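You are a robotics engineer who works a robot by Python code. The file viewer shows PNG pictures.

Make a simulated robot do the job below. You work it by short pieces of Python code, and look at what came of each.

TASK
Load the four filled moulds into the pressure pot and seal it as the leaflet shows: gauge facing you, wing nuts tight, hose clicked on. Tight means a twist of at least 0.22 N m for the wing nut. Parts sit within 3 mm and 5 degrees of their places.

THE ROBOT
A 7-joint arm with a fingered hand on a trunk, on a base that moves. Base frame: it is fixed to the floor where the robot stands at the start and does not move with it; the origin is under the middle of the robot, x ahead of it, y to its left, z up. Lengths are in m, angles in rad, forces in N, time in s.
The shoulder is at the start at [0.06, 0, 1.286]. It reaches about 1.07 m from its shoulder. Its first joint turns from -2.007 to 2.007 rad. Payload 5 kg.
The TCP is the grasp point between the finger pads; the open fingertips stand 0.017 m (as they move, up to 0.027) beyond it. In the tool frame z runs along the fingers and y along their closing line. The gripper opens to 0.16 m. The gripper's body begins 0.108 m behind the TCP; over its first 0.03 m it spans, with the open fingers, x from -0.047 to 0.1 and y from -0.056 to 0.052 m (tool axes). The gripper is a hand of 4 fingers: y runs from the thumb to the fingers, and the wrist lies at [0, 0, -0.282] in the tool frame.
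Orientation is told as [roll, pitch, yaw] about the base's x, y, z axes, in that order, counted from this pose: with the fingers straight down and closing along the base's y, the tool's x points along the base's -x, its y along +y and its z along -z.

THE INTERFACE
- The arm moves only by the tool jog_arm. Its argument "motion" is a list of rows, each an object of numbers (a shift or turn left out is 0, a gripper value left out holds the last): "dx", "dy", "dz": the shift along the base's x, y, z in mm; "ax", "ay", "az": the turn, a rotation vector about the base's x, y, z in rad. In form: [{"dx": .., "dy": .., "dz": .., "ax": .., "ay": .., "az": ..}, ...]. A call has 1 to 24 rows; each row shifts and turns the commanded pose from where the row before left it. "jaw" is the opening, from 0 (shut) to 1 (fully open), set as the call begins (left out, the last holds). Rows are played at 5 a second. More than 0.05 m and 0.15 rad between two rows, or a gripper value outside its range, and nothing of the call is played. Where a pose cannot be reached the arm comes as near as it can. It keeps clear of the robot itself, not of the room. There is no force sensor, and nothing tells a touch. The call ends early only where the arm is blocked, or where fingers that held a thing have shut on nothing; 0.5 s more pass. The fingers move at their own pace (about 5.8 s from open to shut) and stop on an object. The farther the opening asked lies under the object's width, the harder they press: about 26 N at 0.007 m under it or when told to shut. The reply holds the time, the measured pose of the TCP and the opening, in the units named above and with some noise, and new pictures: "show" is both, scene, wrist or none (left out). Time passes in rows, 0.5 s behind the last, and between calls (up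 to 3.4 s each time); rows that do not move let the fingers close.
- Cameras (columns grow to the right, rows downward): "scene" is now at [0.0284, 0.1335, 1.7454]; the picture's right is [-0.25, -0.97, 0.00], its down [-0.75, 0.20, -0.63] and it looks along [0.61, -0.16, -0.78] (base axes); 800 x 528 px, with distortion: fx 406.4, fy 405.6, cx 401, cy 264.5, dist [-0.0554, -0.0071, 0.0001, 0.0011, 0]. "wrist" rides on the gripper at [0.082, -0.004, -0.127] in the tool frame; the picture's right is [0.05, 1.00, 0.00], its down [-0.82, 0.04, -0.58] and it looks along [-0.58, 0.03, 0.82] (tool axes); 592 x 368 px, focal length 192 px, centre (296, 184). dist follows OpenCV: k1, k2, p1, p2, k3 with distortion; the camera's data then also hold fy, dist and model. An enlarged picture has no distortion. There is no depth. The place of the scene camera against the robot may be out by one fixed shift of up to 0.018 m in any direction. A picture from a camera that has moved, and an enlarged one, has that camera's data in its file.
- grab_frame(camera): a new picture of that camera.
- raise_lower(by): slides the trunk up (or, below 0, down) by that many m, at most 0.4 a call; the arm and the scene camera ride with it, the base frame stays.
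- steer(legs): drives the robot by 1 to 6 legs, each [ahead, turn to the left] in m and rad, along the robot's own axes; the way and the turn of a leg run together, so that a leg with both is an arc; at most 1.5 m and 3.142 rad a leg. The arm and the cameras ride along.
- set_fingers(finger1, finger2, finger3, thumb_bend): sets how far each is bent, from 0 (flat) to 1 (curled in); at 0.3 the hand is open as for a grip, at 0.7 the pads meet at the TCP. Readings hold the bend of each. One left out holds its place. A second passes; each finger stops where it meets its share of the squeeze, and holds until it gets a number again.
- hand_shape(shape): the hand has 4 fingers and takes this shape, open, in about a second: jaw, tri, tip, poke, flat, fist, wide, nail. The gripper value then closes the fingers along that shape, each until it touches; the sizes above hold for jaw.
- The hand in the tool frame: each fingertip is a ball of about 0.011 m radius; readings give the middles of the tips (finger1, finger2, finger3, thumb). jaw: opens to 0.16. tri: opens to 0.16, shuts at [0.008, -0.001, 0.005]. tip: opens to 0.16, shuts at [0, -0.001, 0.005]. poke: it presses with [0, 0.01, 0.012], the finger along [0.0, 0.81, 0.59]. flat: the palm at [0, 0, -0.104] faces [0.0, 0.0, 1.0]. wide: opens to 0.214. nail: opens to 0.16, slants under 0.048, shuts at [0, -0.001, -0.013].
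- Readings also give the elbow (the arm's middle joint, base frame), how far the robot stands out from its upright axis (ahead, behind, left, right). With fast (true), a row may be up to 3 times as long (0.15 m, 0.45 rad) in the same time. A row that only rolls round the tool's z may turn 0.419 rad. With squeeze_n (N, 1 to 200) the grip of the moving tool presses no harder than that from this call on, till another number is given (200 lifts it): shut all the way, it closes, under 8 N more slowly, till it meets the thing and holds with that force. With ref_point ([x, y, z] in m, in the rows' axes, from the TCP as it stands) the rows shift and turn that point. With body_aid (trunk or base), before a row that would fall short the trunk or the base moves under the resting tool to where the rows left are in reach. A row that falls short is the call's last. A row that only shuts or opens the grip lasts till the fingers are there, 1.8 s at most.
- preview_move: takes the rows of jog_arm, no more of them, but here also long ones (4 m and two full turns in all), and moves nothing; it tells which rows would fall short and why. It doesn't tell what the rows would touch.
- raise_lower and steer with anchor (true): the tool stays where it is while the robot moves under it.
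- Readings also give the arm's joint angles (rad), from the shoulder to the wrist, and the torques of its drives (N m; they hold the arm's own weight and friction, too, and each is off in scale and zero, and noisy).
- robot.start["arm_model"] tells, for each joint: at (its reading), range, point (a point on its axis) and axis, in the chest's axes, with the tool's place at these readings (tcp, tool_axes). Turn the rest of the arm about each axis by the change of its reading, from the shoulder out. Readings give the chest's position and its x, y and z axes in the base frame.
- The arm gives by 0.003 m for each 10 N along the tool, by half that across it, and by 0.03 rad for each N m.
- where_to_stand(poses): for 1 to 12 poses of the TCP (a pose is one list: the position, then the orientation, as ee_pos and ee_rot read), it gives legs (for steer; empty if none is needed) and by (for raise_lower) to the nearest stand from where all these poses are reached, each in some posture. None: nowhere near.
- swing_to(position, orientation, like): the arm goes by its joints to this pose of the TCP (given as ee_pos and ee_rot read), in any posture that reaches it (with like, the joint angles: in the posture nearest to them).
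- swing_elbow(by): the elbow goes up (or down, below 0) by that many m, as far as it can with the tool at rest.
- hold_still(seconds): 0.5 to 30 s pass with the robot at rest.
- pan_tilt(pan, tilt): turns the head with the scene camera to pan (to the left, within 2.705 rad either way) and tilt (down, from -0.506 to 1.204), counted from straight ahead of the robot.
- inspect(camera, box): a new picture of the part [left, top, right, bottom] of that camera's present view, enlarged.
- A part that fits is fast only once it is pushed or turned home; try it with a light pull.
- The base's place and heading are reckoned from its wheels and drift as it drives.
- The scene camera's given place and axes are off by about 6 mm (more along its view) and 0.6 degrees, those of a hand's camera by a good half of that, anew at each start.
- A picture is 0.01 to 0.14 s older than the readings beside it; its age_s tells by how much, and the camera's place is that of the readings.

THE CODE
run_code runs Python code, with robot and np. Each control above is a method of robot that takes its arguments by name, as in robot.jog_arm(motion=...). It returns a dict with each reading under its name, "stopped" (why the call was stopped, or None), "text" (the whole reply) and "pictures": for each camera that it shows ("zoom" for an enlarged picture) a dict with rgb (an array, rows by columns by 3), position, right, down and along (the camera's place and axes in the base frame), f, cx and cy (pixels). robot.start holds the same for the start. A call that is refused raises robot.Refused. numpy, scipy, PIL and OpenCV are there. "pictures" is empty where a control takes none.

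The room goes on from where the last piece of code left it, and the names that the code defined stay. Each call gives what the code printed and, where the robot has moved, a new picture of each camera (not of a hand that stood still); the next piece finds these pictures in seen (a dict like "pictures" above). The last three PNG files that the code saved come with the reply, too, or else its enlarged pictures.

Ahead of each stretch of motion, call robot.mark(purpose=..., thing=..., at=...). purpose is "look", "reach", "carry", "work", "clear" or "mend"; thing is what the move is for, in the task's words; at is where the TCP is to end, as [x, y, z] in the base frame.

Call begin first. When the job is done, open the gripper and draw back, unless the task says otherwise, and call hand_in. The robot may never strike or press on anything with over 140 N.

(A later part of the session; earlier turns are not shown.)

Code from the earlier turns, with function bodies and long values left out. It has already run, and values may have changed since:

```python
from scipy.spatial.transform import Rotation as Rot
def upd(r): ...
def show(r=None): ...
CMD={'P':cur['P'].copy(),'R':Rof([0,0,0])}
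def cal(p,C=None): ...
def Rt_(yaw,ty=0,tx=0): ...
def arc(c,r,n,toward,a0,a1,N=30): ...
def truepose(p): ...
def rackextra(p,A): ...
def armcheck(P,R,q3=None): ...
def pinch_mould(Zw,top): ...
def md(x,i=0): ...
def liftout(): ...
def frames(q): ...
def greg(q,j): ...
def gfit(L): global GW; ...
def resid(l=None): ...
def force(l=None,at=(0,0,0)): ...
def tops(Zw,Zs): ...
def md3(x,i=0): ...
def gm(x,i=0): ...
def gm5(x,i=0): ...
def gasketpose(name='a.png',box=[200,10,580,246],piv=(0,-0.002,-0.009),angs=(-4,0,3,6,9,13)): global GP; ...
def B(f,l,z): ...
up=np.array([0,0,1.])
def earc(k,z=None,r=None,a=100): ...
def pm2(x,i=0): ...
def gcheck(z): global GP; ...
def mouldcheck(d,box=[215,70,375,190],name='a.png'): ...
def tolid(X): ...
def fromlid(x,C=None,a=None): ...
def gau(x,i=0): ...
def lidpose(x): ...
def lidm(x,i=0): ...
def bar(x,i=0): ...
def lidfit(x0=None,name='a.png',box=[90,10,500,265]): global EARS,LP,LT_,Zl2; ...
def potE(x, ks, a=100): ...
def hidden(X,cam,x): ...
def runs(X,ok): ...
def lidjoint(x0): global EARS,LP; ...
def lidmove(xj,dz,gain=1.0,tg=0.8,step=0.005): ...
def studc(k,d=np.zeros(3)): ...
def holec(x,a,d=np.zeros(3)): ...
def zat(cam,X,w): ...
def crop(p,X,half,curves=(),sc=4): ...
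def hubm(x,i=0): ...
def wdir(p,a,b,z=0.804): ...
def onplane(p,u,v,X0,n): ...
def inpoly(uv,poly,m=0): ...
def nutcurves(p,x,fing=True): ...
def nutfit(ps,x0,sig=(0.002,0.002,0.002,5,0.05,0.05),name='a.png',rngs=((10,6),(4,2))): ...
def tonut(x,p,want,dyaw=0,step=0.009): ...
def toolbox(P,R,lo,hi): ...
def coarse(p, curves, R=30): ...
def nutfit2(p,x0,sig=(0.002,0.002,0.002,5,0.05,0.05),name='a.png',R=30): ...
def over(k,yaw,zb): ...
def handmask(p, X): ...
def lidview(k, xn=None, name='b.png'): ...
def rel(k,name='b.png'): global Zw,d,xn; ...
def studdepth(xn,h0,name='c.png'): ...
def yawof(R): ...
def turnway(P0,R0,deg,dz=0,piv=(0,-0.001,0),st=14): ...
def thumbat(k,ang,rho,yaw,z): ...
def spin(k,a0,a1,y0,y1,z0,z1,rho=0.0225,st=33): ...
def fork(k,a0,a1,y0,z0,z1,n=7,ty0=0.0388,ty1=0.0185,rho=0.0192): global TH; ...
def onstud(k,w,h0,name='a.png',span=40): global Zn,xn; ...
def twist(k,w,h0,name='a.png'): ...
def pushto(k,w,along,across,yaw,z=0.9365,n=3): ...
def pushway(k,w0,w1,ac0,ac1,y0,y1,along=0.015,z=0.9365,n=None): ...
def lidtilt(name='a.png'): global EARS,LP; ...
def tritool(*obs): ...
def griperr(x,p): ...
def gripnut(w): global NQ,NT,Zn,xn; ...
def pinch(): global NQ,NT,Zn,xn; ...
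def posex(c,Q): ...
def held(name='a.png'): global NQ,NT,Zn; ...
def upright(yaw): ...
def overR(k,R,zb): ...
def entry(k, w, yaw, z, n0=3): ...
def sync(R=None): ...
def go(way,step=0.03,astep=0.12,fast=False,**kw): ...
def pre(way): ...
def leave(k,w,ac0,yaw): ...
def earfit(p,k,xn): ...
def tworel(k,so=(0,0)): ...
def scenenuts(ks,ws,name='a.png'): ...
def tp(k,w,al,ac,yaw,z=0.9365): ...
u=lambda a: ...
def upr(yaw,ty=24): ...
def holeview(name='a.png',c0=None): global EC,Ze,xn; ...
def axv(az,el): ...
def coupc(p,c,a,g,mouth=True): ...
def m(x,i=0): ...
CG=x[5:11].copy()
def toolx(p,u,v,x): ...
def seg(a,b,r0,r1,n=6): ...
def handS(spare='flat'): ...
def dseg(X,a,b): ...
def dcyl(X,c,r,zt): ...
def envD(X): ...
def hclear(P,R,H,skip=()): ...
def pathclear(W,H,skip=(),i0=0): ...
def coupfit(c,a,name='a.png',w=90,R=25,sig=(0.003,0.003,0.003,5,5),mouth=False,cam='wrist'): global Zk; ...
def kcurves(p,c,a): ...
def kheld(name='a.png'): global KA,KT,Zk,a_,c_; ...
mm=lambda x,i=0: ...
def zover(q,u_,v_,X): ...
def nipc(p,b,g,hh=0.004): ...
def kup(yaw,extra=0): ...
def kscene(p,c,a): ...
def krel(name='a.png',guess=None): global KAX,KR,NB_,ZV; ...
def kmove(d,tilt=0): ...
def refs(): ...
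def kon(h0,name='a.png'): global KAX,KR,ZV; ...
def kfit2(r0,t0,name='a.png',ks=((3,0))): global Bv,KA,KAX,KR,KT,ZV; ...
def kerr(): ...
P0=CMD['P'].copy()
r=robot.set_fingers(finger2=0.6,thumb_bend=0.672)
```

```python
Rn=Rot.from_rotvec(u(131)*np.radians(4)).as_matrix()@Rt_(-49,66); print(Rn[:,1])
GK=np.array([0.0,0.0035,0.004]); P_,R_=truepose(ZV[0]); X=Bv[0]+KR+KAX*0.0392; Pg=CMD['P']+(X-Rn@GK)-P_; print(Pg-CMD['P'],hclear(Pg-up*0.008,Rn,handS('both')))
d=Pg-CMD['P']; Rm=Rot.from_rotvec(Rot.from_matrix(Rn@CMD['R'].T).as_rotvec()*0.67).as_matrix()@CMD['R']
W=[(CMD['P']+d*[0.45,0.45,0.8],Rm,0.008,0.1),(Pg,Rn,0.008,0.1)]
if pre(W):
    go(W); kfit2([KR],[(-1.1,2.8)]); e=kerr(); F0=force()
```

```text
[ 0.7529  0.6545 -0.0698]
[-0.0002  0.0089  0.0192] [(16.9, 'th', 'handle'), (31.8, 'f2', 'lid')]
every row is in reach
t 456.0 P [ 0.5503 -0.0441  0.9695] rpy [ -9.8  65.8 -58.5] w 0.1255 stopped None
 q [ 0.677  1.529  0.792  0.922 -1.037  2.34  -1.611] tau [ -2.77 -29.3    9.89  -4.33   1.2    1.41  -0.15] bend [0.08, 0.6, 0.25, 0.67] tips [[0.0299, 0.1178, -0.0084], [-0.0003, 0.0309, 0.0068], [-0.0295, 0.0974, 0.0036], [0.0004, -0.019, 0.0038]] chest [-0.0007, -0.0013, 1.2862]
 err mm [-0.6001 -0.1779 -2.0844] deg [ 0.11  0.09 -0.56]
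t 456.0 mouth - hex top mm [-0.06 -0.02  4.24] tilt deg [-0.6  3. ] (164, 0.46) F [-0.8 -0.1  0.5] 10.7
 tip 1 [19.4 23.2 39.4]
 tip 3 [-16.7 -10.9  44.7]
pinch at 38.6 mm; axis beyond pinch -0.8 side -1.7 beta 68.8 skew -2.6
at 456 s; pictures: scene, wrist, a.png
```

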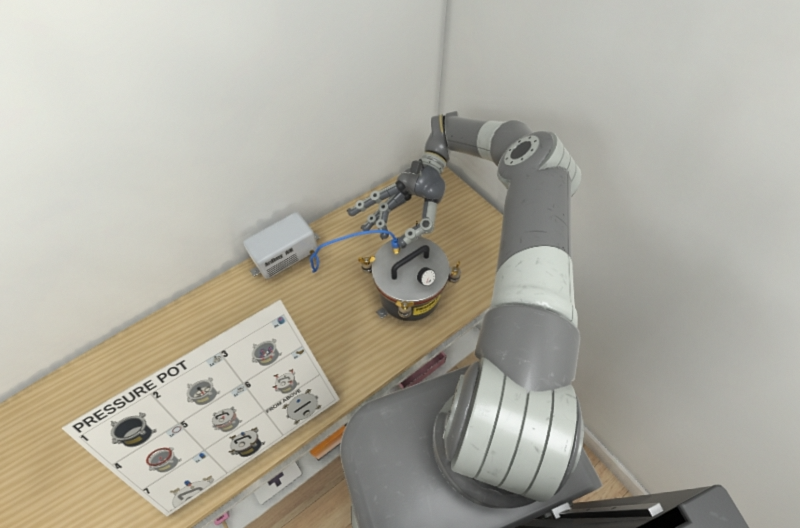

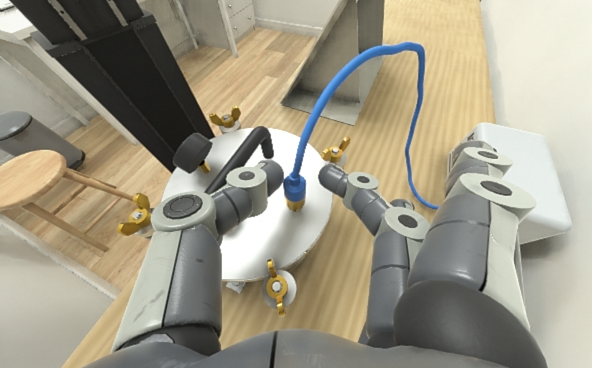

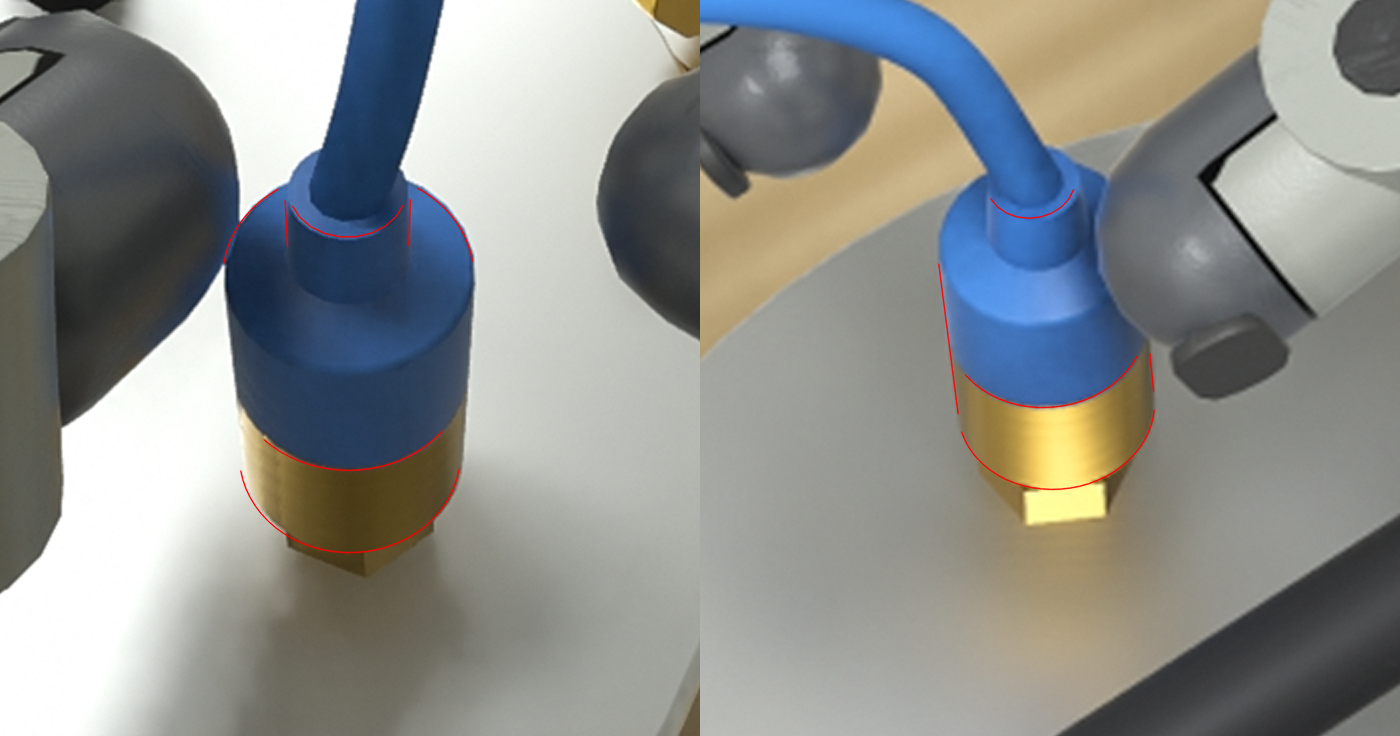

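```python
go([(CMD['P']+up*0.0018-u(41)*0.001-u(131)*0.0003,None)])
r=robot.set_fingers(finger2=0.72,thumb_bend=0.703); upd(r); show()
def kneck(p,c,a):
    r,L1,L2,rn,L3,rh=CG; v=cal(p)['position']-c; vp=v-(v@a)*a; vp/=np.linalg.norm(vp); L=coupc(p,c,a,CG,False)
    return [L[0][:10],L[2][:10],arc(c+a*L1,r,a,vp,-65,65,24),arc(c,r,a,vp,-80,80),arc(c+a*L3,rn*0.93,a,vp,-35,35,8)]
kc0=kcurves; kcurves=kneck
kfit2([KR],[(-1,3),(-3,1),(1,5),(-5,-2),(0,0)]); e=kerr()
```

```text
t 456.5 P [ 0.5498 -0.0469  0.9712] rpy [ -9.5  65.8 -58.3] w 0.1255 stopped None
 q [ 0.682  1.525  0.792  0.925 -1.037  2.342 -1.614] tau [ -2.54 -28.99   9.6   -4.22   1.22   1.51  -0.21] bend [0.08, 0.6, 0.25, 0.67] tips [[0.0299, 0.1178, -0.0084], [-0.0003, 0.0309, 0.0068], [-0.0295, 0.0974, 0.0036], [0.0004, -0.019, 0.0038]] chest [-0.0008, -0.0015, 1.2863]
 err mm [-0.5422 -2.0954 -2.1844] deg [ 0.18 -0.01 -0.65]
t 457.8 P [ 0.5514 -0.0465  0.9712] rpy [ -9.6  65.8 -58.3] w 0.1215 stopped None
 q [ 0.681  1.525  0.792  0.923 -1.037  2.342 -1.614] tau [ -1.71 -29.57   8.99  -4.02   0.99   1.37  -0.2 ] bend [0.08, 0.69, 0.25, 0.7] tips [[0.0299, 0.1178, -0.0084], [0.0, 0.0126, 0.0059], [-0.0295, 0.0974, 0.0036], [0.0, -0.0138, 0.0048]] chest [-0.0005, -0.0012, 1.2863]
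t 457.8 mouth - hex top mm [0.22 0.09 4.29] tilt deg [-4.4 -0.2] (138, 0.4) F [ 1.1  1.3 -0.3] 12.2
 tip 1 [ 6.1  9.3 43.5]
 tip 3 [-13.3  -8.5  45.8]
pinch at 40.5 mm; axis beyond pinch 0.5 side -3.9 beta 69.0 skew -7.4
at 458 s; pictures: scene, wrist, a.png
```

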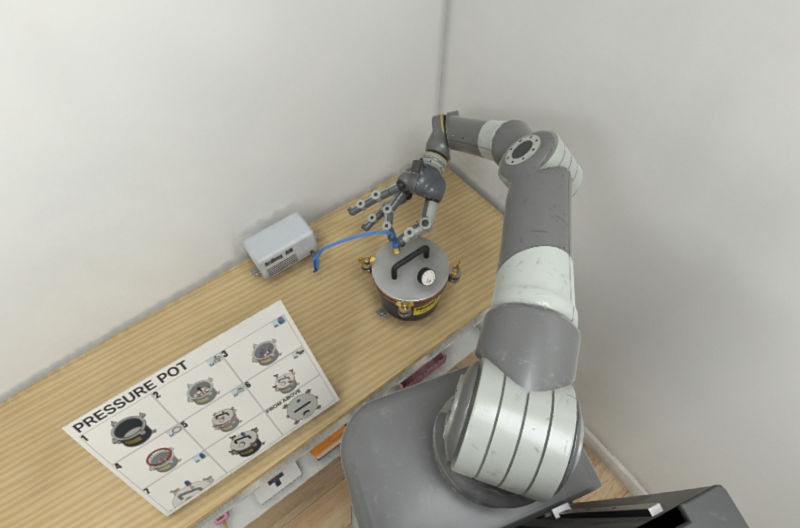

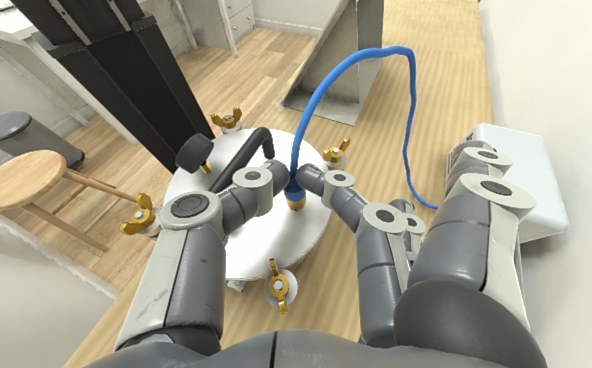

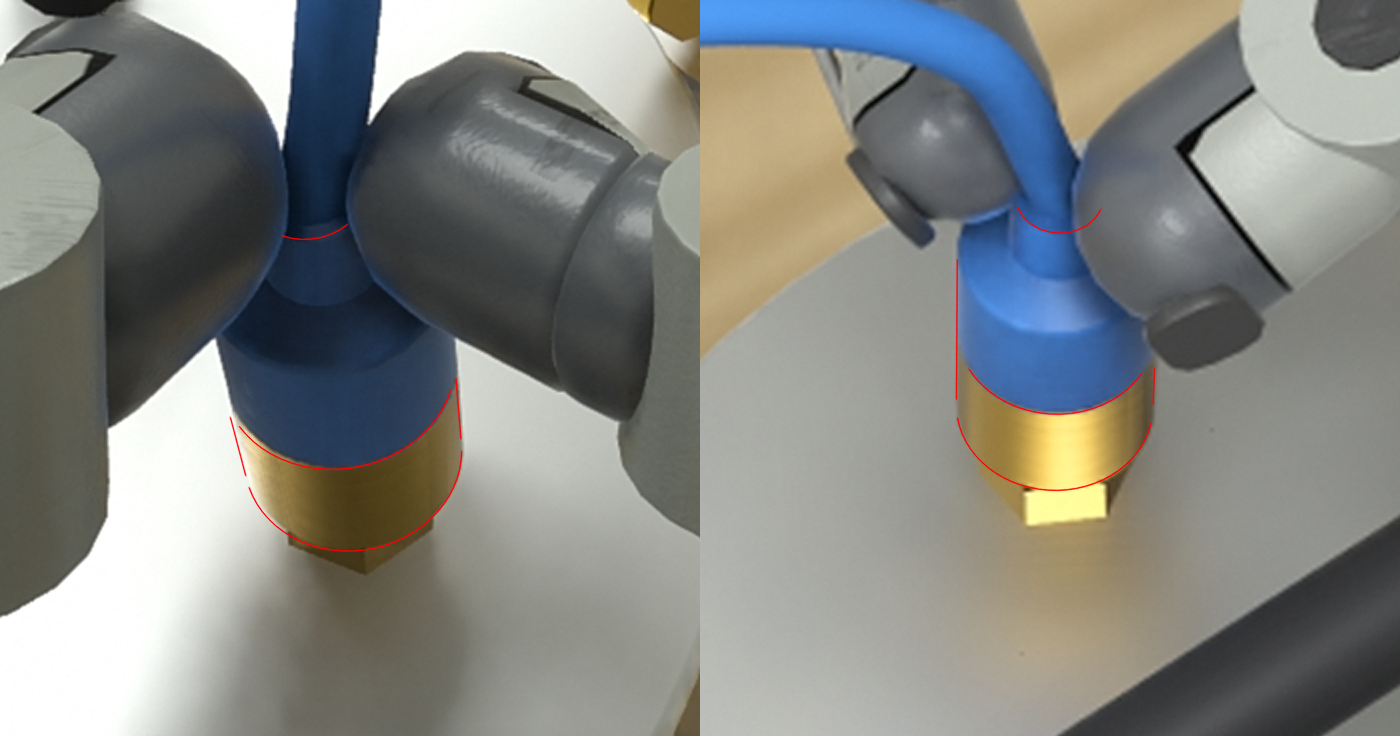

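```python
robot.mark(purpose='work',thing='hose coupler',at=[0.554,-0.046,0.962])
P0=CMD['P'].copy(); go([(P0+[0.0026,0.0001,-0.0015],None),(P0+[0.0026,0.0001,-0.008],None,0.0033)])
G5=[(0,0),(3,0),(-3,0),(0,3),(0,-3)]
kfit2([[0,0,0.004],[0,0,0.001]],G5); e=kerr()
```

```text
t 458.9 P [ 0.5555 -0.0453  0.9679] rpy [ -9.5  66.2 -57.9] w 0.1216 stopped None
 q [ 0.661  1.543  0.78   0.881 -1.056  2.381 -1.655] tau [ -2.54 -27.04   7.44  -4.01  -0.25  -0.43  -0.17] bend [0.08, 0.69, 0.25, 0.7] tips [[0.0299, 0.1178, -0.0084], [0.0, 0.0126, 0.0059], [-0.0295, 0.0974, 0.0036], [0.0, -0.0138, 0.0048]] chest [-0.0004, 0.0001, 1.2868]
 err mm [ 2.5578 -0.5954  2.5156] deg [ 0.53  0.19 -0.24]
t 458.9 mouth - hex top mm [0.19 0.02 3.96] tilt deg [-1.   1.6] (135, 0.39) F [-0.1  0.7  7.9] 12.5
 tip 1 [ 8.4  9.1 39.7]
 tip 3 [-10.9  -8.8  41.9]
pinch at 37.1 mm; axis beyond pinch 1.4 side -2.9 beta 68.4 skew -3.5
at 459 s; pictures: scene, wrist, a.png
```

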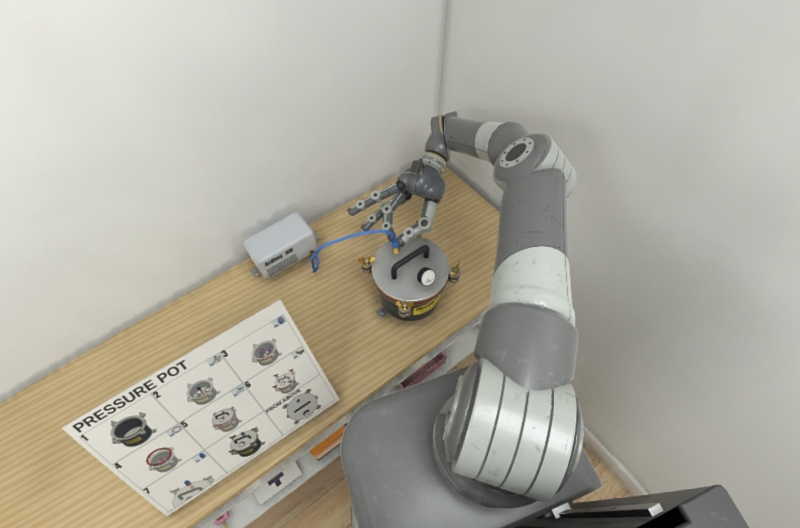

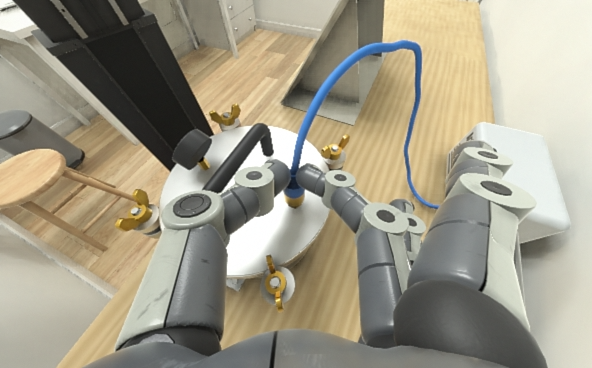

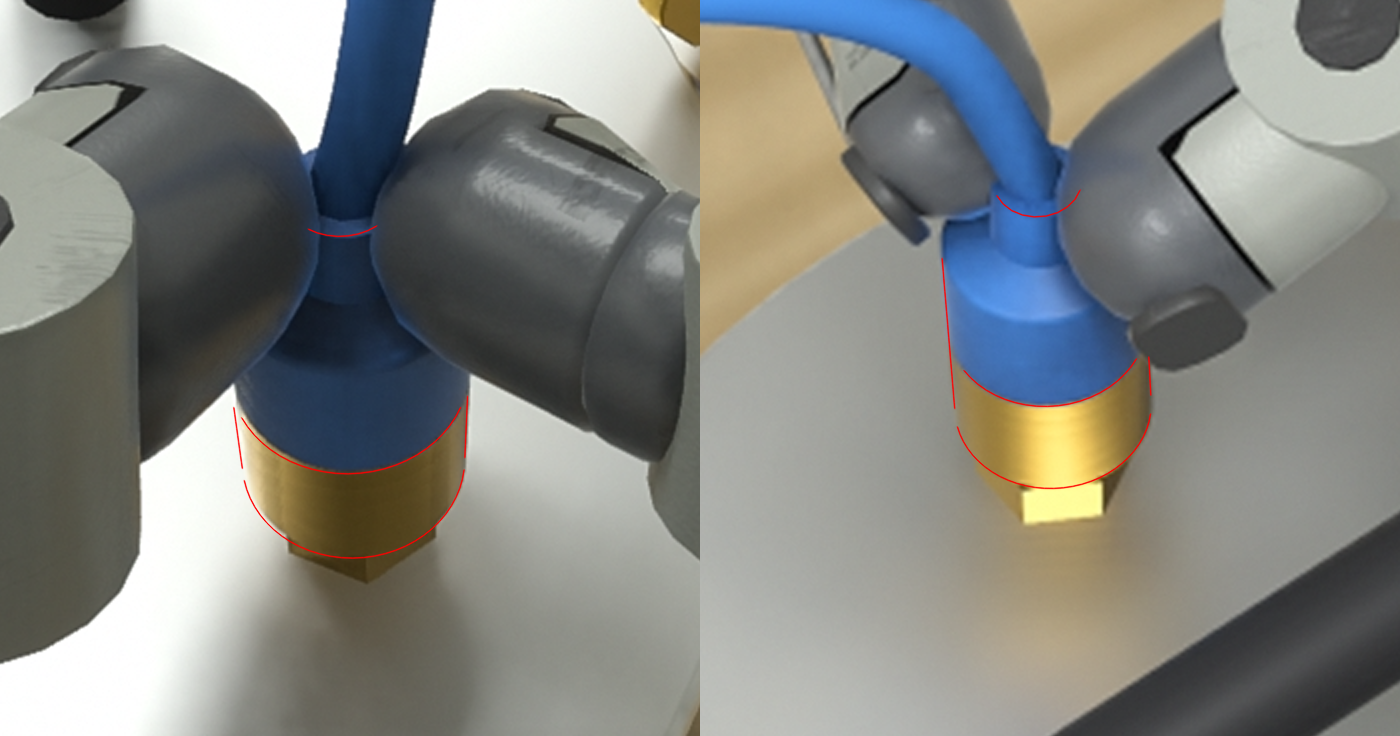

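```python
P0=CMD['P'].copy(); go([(P0+[0.0003,-0.0007,-0.008],None,0.0027)]); kfit2([[0,0,0.004],[0,0,0.002],[0,0,0.0005]],G5); e=kerr()
```

```text
t 460.2 P [ 0.5548 -0.0462  0.9626] rpy [ -8.9  66.5 -57.6] w 0.1219 stopped None
 q [ 0.656  1.557  0.775  0.867 -1.058  2.382 -1.665] tau [ -1.81 -23.56   4.63  -3.8   -1.66  -1.95  -0.09] bend [0.08, 0.7, 0.25, 0.69] tips [[0.0299, 0.1178, -0.0084], [0.0005, 0.0119, 0.0047], [-0.0295, 0.0974, 0.0036], [0.0001, -0.0153, 0.0036]] chest [-0.0006, 0.0003, 1.2868]
 err mm [ 1.5578 -0.7954  5.2156] deg [ 0.83  0.13 -0.42]
t 460.2 mouth - hex top mm [-0.    0.1  -0.15] tilt deg [-0.3 -0.1] (147, 0.3) F [ 1.5  1.7 14.7] 11.5
 tip 1 [ 8.8  7.9 34.8]
 tip 3 [-11.  -10.7  36.7]
pinch at 35.3 mm; axis beyond pinch 0.8 side -3.5 beta 66.9 skew -3.9
at 460 s; pictures: scene, wrist, a.png
```

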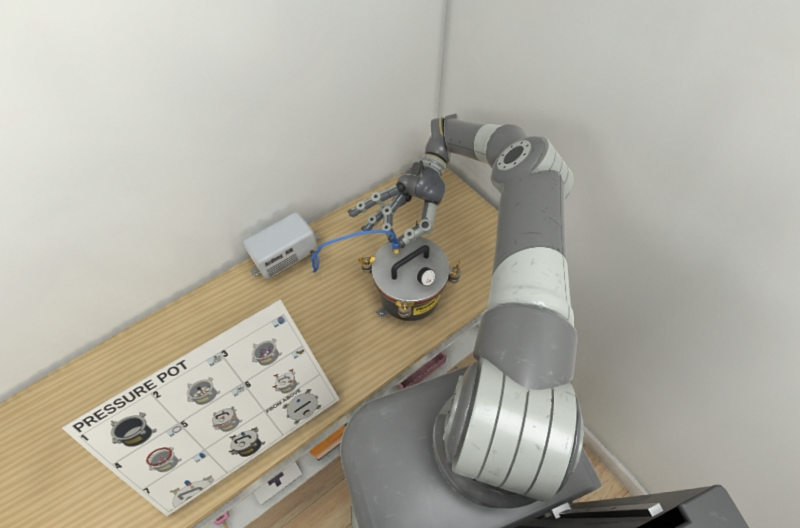

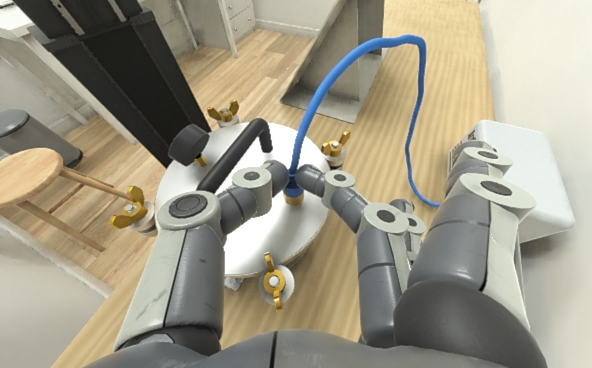

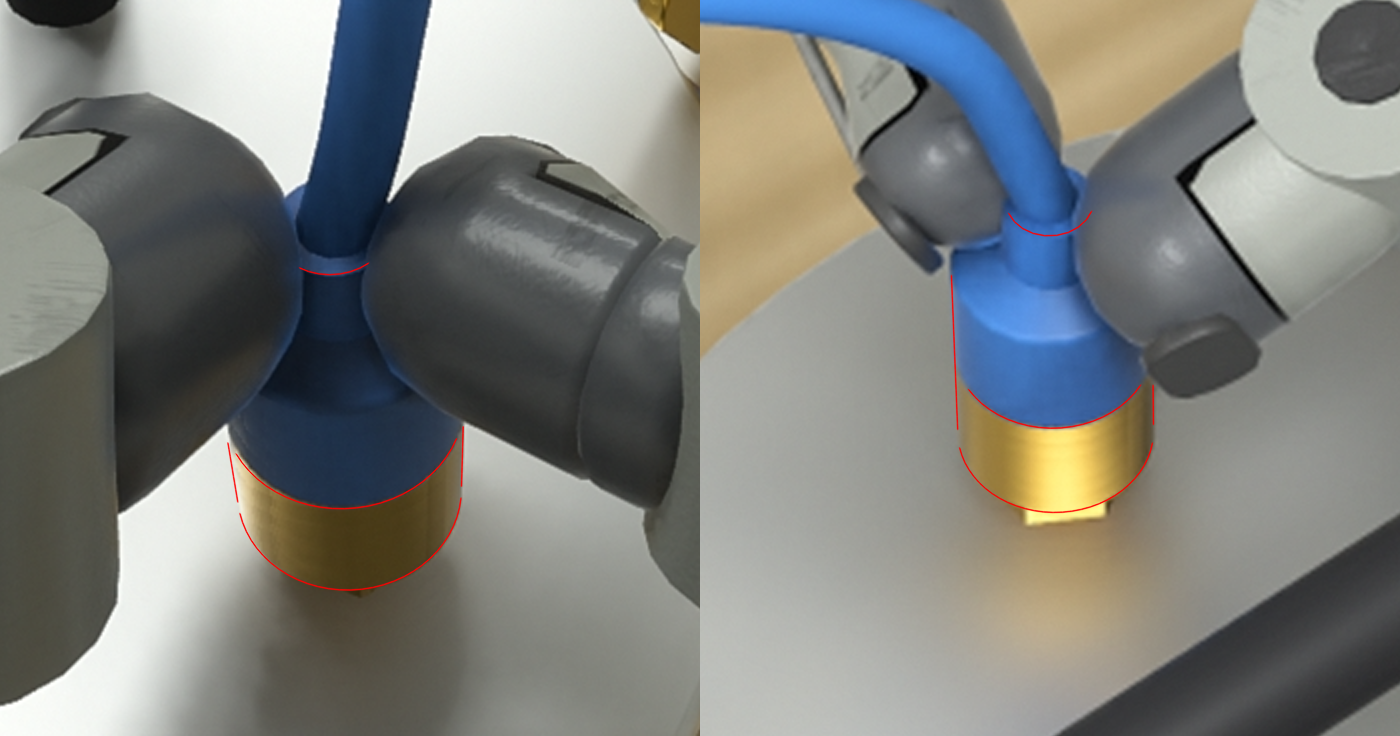

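```python
P0=CMD['P'].copy(); go([(P0+[0.0005,0,0.0125],None,0.0032)]); kfit2([[0,0,0.0],[0,0,0.003]],G5); e=kerr()
```

```text
t 461.5 P [ 0.5546 -0.0469  0.9678] rpy [ -9.7  66.  -58. ] w 0.1209 stopped None
 q [ 0.66   1.538  0.775  0.885 -1.051  2.375 -1.653] tau [ -3.32 -29.88   9.58  -4.41   1.26   2.1   -0.33] bend [0.08, 0.7, 0.25, 0.7] tips [[0.0299, 0.1178, -0.0084], [0.0, 0.0124, 0.006], [-0.0295, 0.0974, 0.0036], [0.0003, -0.014, 0.005]] chest [0.0002, -0.0011, 1.2871]
 err mm [ 0.8578 -1.4954 -2.0844] deg [ 0.27  0.16 -0.09]
t 461.5 mouth - hex top mm [0.21 0.02 0.07] tilt deg [-2.1  1. ] (140, 0.47) F [ 2.5  0.1 -2.4] 11.2
 tip 1 [ 9.2  7.9 40.2]
 tip 3 [-10.2  -9.9  42.7]
pinch at 41.4 mm; axis beyond pinch 3.3 side -3.8 beta 68.3 skew -4.9
at 462 s; pictures: scene, wrist, a.png
```

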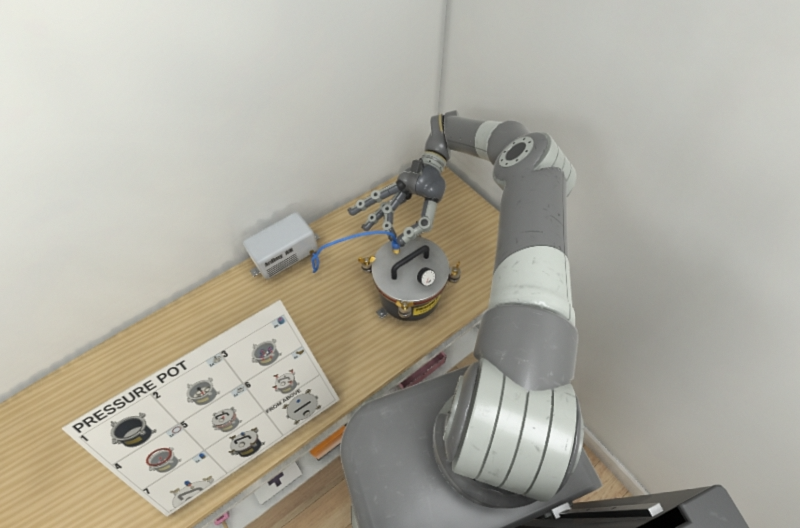

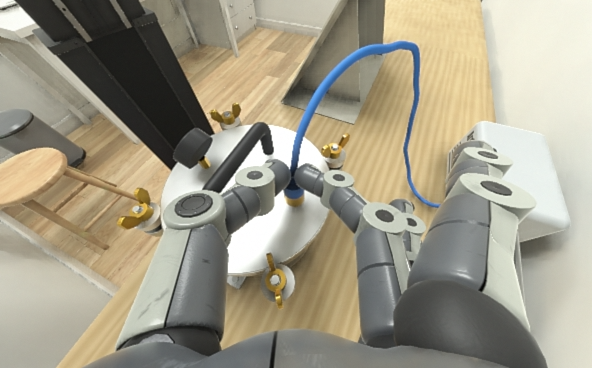

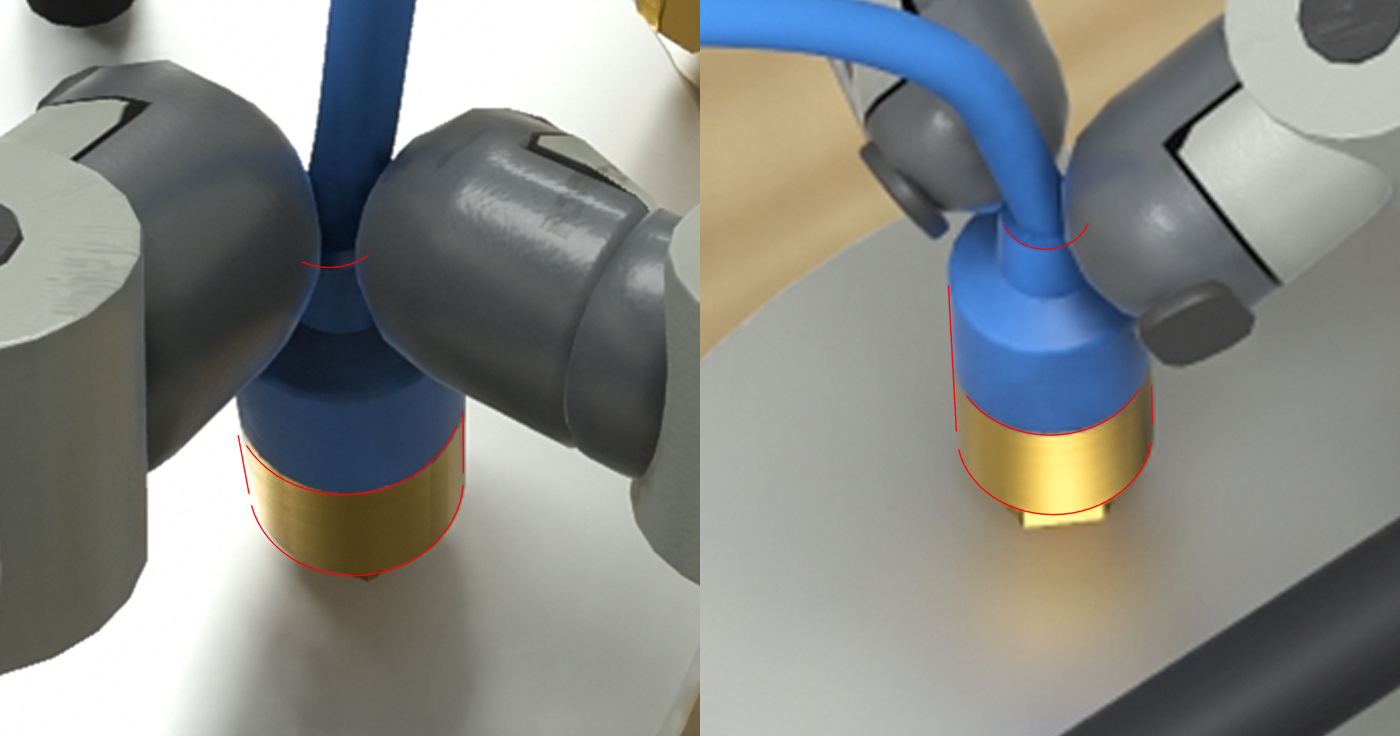

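```python
robot.mark(purpose='work',thing='hose coupler',at=[0.551,-0.044,0.948])
r=robot.set_fingers(finger2=0.618,thumb_bend=0.642); upd(r); show(); kfit2([[0,0,0.0]],G5,'b.png'); e=kerr()
Rn=Rt_(-48,66); GK=np.array([0.0,0.001,0.004]); P_,R_=truepose(ZV[0]); X=Bv[0]+KR+KAX*0.0215; Pg=CMD['P']+(X-Rn@GK)-P_; print(Pg-CMD['P'],hclear(Pg,Rn,handS('both')))
d=Pg-CMD['P']; W=[(CMD['P']+d*[0.8,0.8,0.3],Rn,0.008,0.1),(Pg,Rn,0.008,0.1)]
if pre(W):
    go(W); kcurves=kc0; kfit2([KR],[np.degrees(KAX[:2])]); e=kerr(); F0=force()
```

```text
t 462.6 P [ 0.5545 -0.0468  0.9683] rpy [ -9.7  66.1 -58. ] w 0.1323 stopped None
 q [ 0.66   1.538  0.775  0.887 -1.052  2.377 -1.653] tau [ -2.87 -29.31   9.48  -5.12   1.15   1.49  -0.17] bend [0.08, 0.61, 0.25, 0.64] tips [[0.0299, 0.1178, -0.0084], [-0.0004, 0.0283, 0.0061], [-0.0295, 0.0974, 0.0036], [-0.0001, -0.0261, 0.0042]] chest [-0.0002, -0.0011, 1.2871]
t 462.6 mouth - hex top mm [ 0.23 -0.03 -0.01] tilt deg [-1.8  1. ] (143, 0.4) F [-0.1  0.4 -0.2] 9.5
 tip 1 [20.6 18.4 38.5]
 tip 3 [-19.4 -18.3  43.2]
pinch at 41.3 mm; axis beyond pinch 2.5 side -3.2 beta 68.2 skew -4.6
[-0.0016  0.001  -0.0201] [(13.5, 'th', 'handle'), (18.4, 'th', 'lid')]
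every row is in reach
t 463.5 P [ 0.551  -0.0458  0.9492] rpy [ -0.1  66.5 -48.3] w 0.1319 stopped None
 q [ 0.674  1.578  0.806  0.876 -1.072  2.349 -1.698] tau [ -2.81 -29.59   9.79  -3.88   1.24   1.41  -0.14] bend [0.08, 0.61, 0.25, 0.64] tips [[0.0299, 0.1178, -0.0084], [-0.0004, 0.0283, 0.0061], [-0.0295, 0.0974, 0.0036], [-0.0001, -0.0261, 0.0042]] chest [0.0004, -0.0008, 1.2866]
 err mm [-1.1096 -1.3913 -0.5694] deg [ 0.33  0.33 -0.25]
t 463.5 mouth - hex top mm [0.17 0.   0.08] tilt deg [-1.3  1. ] (171, 0.25) F [-0.3  0.   0. ] 11.3
 tip 1 [17.8 19.6 21.5]
 tip 3 [-21.7 -17.9  22.6]
pinch at 22.7 mm; axis beyond pinch -0.4 side 1.0 beta 68.1 skew -0.3
at 464 s; pictures: scene, wrist, b.png, a.png
```

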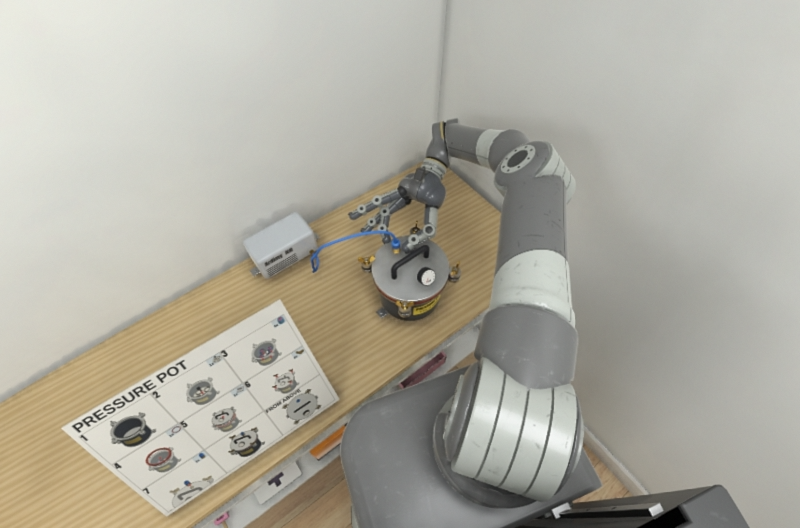

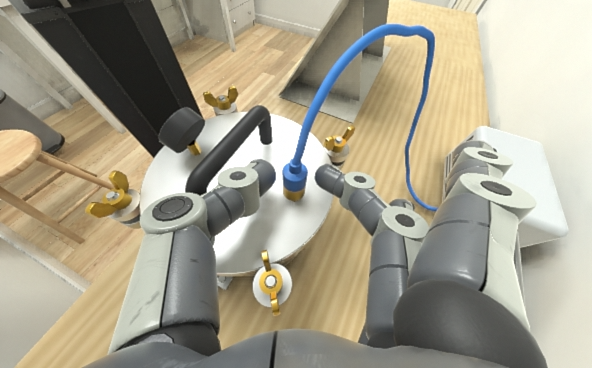

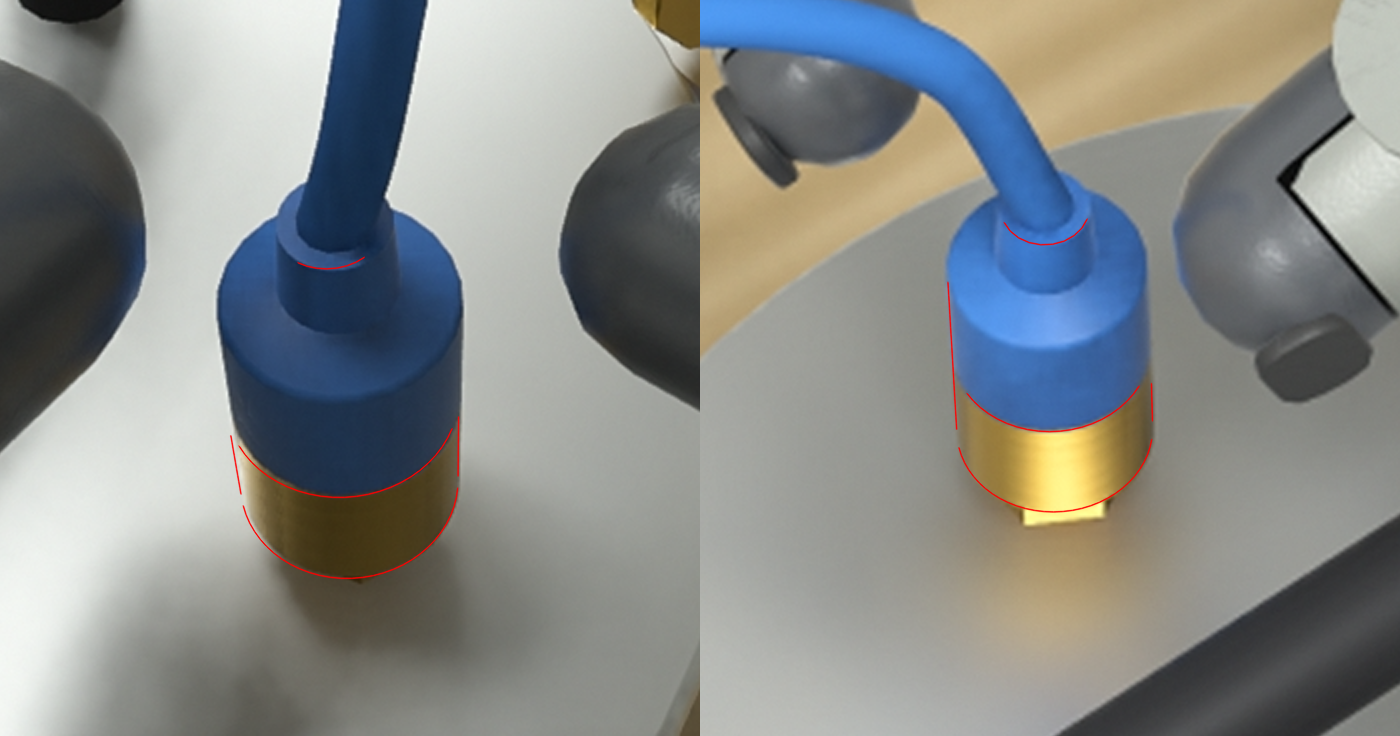

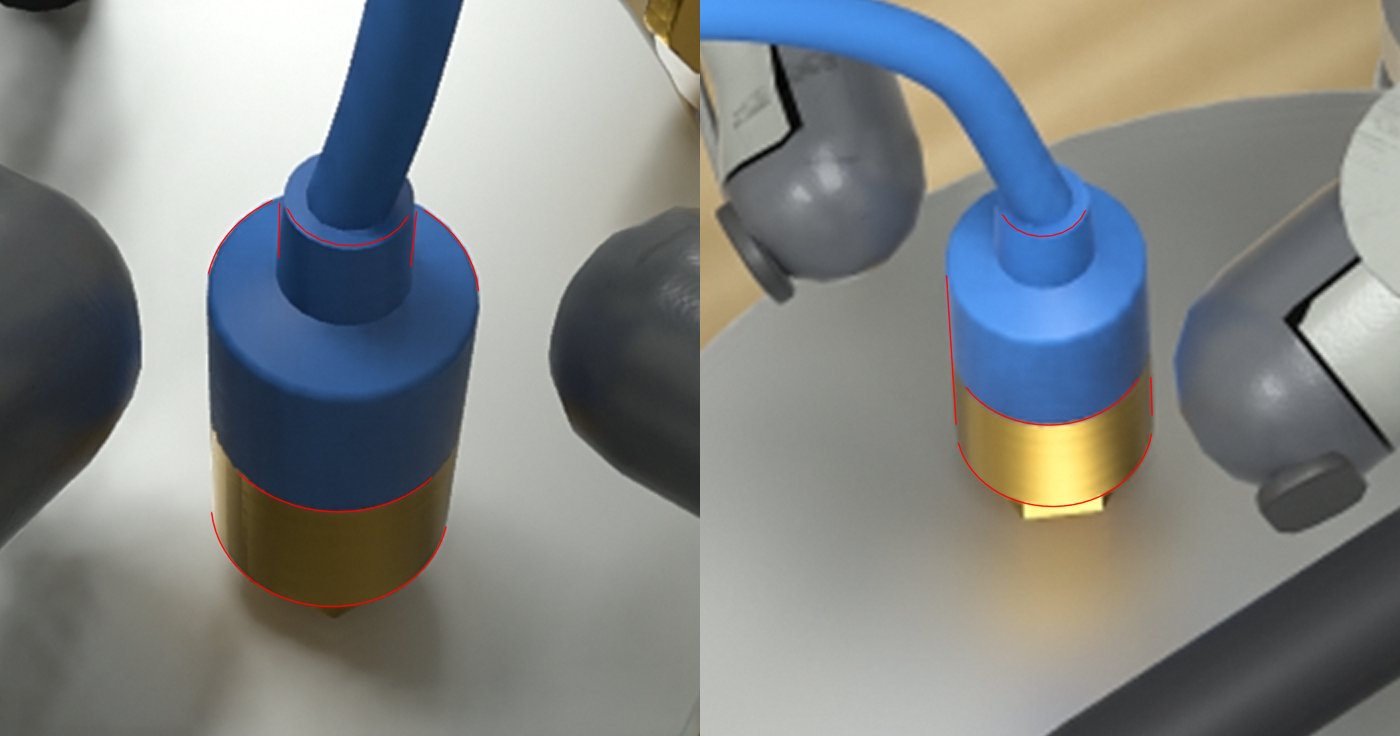

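```python
r=robot.set_fingers(finger2=0.70,thumb_bend=0.69); upd(r); show(); kfit2([[0,0,0.0]],G5,'b.png'); e=kerr()
F=force()[0]-F0[0]
if np.linalg.norm(F[:2])<6:
    go([(CMD['P']+[F[0]*0.0003,F[1]*0.0003,(6+F[2])*0.00055],None,0.002)]); kfit2([[0,0,0.0],[0,0,0.002]],G5); e=kerr()
```

```text
t 464.8 P [ 0.5514 -0.0471  0.9496] rpy [ -0.2  66.5 -48.5] w 0.1219 stopped None
 q [ 0.675  1.578  0.806  0.878 -1.072  2.347 -1.696] tau [ -4.35 -29.37  11.3   -4.52   1.86   1.29  -0.25] bend [0.08, 0.63, 0.25, 0.69] tips [[0.0299, 0.1178, -0.0084], [0.0002, 0.0219, 0.0094], [-0.0295, 0.0974, 0.0036], [-0.0003, -0.015, 0.0043]] chest [-0.0001, -0.0012, 1.2866]
t 464.8 mouth - hex top mm [-0.02 -0.19  0.34] tilt deg [2.2 3.5] (154, 0.27) F [-3.7 -2.5  1. ] 11.0
 tip 1 [10.  16.8 21.1]
 tip 3 [-14.2 -11.4  22.8]
pinch at 22.6 mm; axis beyond pinch -0.5 side 3.6 beta 67.6 skew 3.8
t 465.5 P [ 0.5506 -0.0465  0.9501] rpy [ -0.5  66.4 -48.8] w 0.1201 stopped None
 q [ 0.681  1.573  0.808  0.89  -1.066  2.339 -1.686] tau [ -3.65 -31.7   12.25  -4.18   2.56   2.59  -0.22] bend [0.08, 0.63, 0.25, 0.68] tips [[0.0299, 0.1178, -0.0084], [0.0003, 0.0227, 0.0097], [-0.0295, 0.0974, 0.0036], [0.0, -0.0132, 0.0027]] chest [0.0004, -0.0011, 1.2865]
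 err mm [-0.3996 -1.3413 -3.5194] deg [ 0.18  0.41 -0.34]
t 465.5 mouth - hex top mm [-0.03 -0.37  0.5 ] tilt deg [2.8 4.9] (155, 0.33) F [-2.  -1.5 -5.1] 11.3
 tip 1 [ 9.6 17.7 21.2]
 tip 3 [-12.8 -11.1  23.9]
pinch at 22.5 mm; axis beyond pinch -1.0 side 4.5 beta 68.2 skew 5.2
at 466 s; pictures: scene, wrist, b.png, a.png
```

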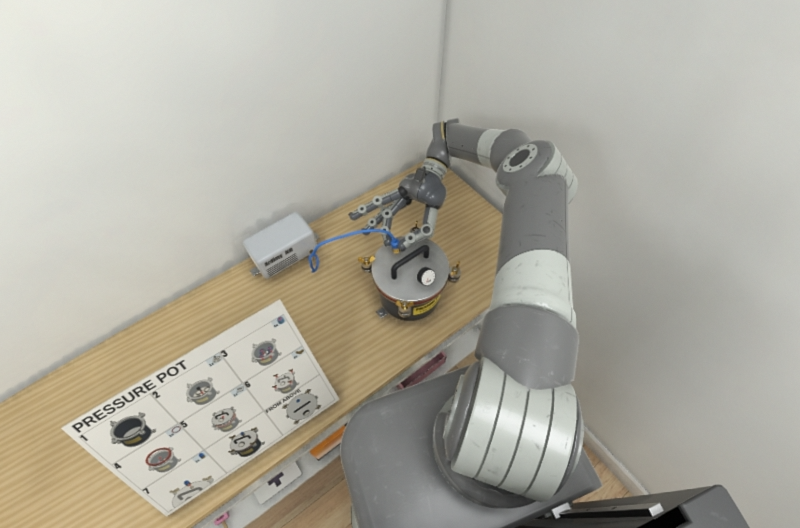

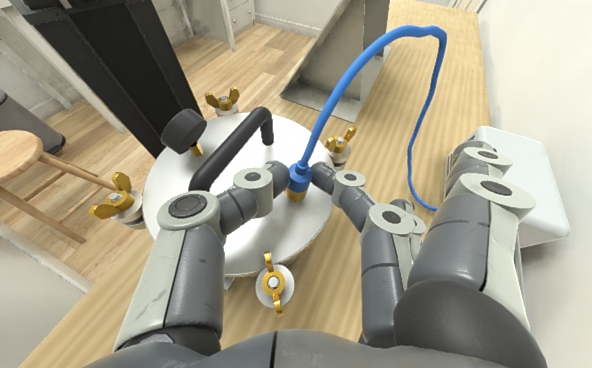

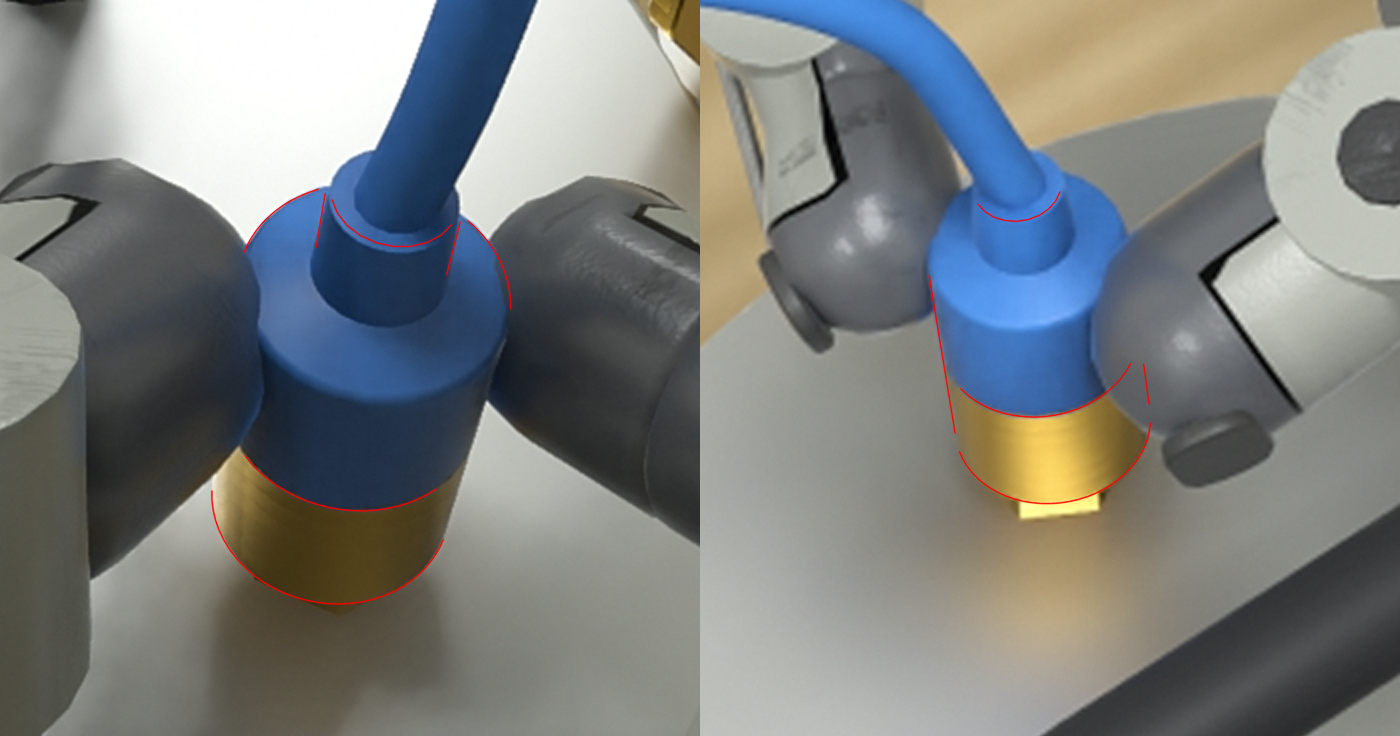

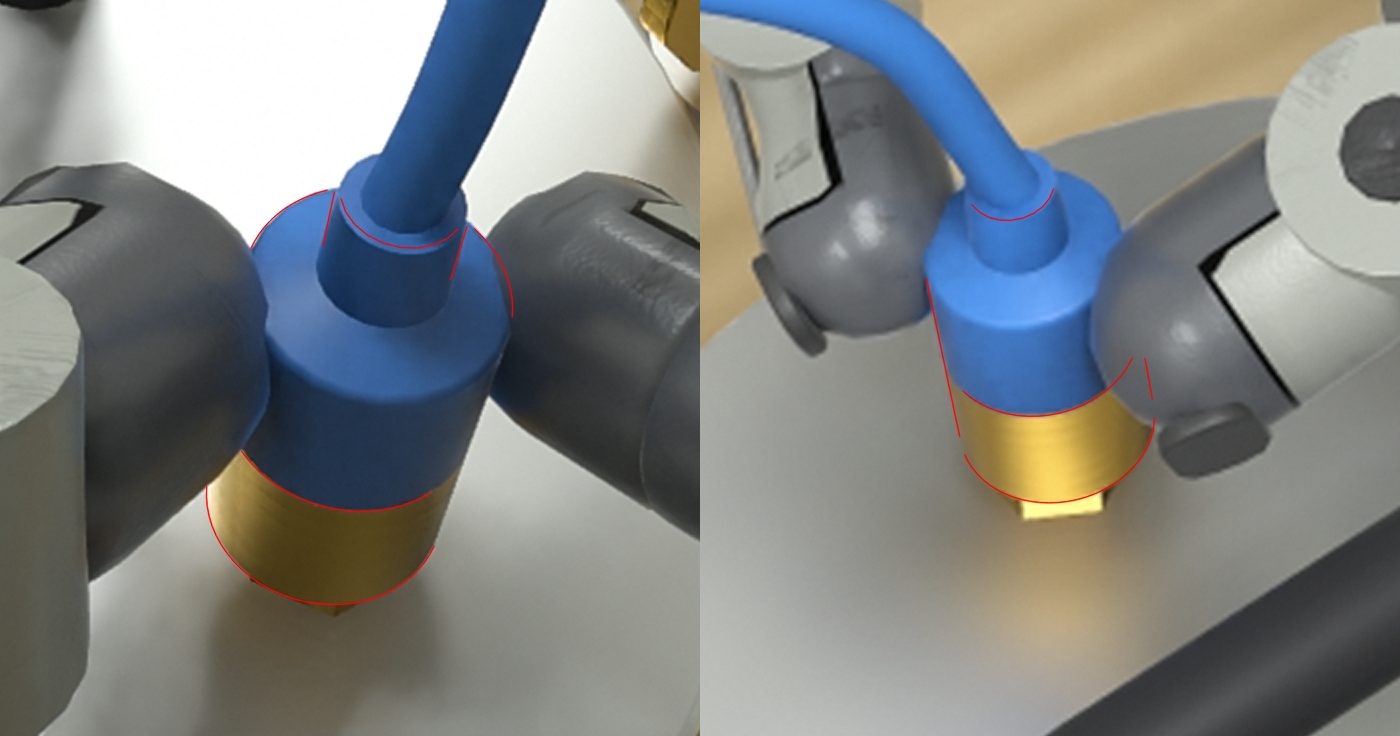

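```python
go([(CMD['P']+[-0.002,-0.0027,0.0005],None)]); kfit2([[0,0,0.0],[0,0,0.002]],G5); e=kerr()
```

```text
t 466.0 P [ 0.5473 -0.0483  0.9516] rpy [ -0.3  66.4 -48.5] w 0.1184 stopped None
 q [ 0.689  1.567  0.808  0.902 -1.063  2.33  -1.682] tau [ -2.99 -32.57  12.04  -4.41   2.4    3.21  -0.23] bend [0.08, 0.62, 0.25, 0.69] tips [[0.0299, 0.1178, -0.0084], [0.0001, 0.0257, 0.0101], [-0.0295, 0.0974, 0.0036], [-0.0003, -0.0107, 0.002]] chest [0.0009, -0.0009, 1.2865]
 err mm [-1.6996 -0.4413 -2.5194] deg [ 0.23  0.36 -0.27]
t 466.0 mouth - hex top mm [-0.09 -0.29  0.6 ] tilt deg [1.8 4.5] (162, 0.38) F [ 0.4  0.6 -8. ] 10.7
 tip 1 [ 9.9 18.5 21.7]
 tip 3 [-12.2 -11.4  24.7]
pinch at 23.2 mm; axis beyond pinch -0.9 side 6.5 beta 68.4 skew 4.1
at 466 s; pictures: scene, wrist, a.png
```

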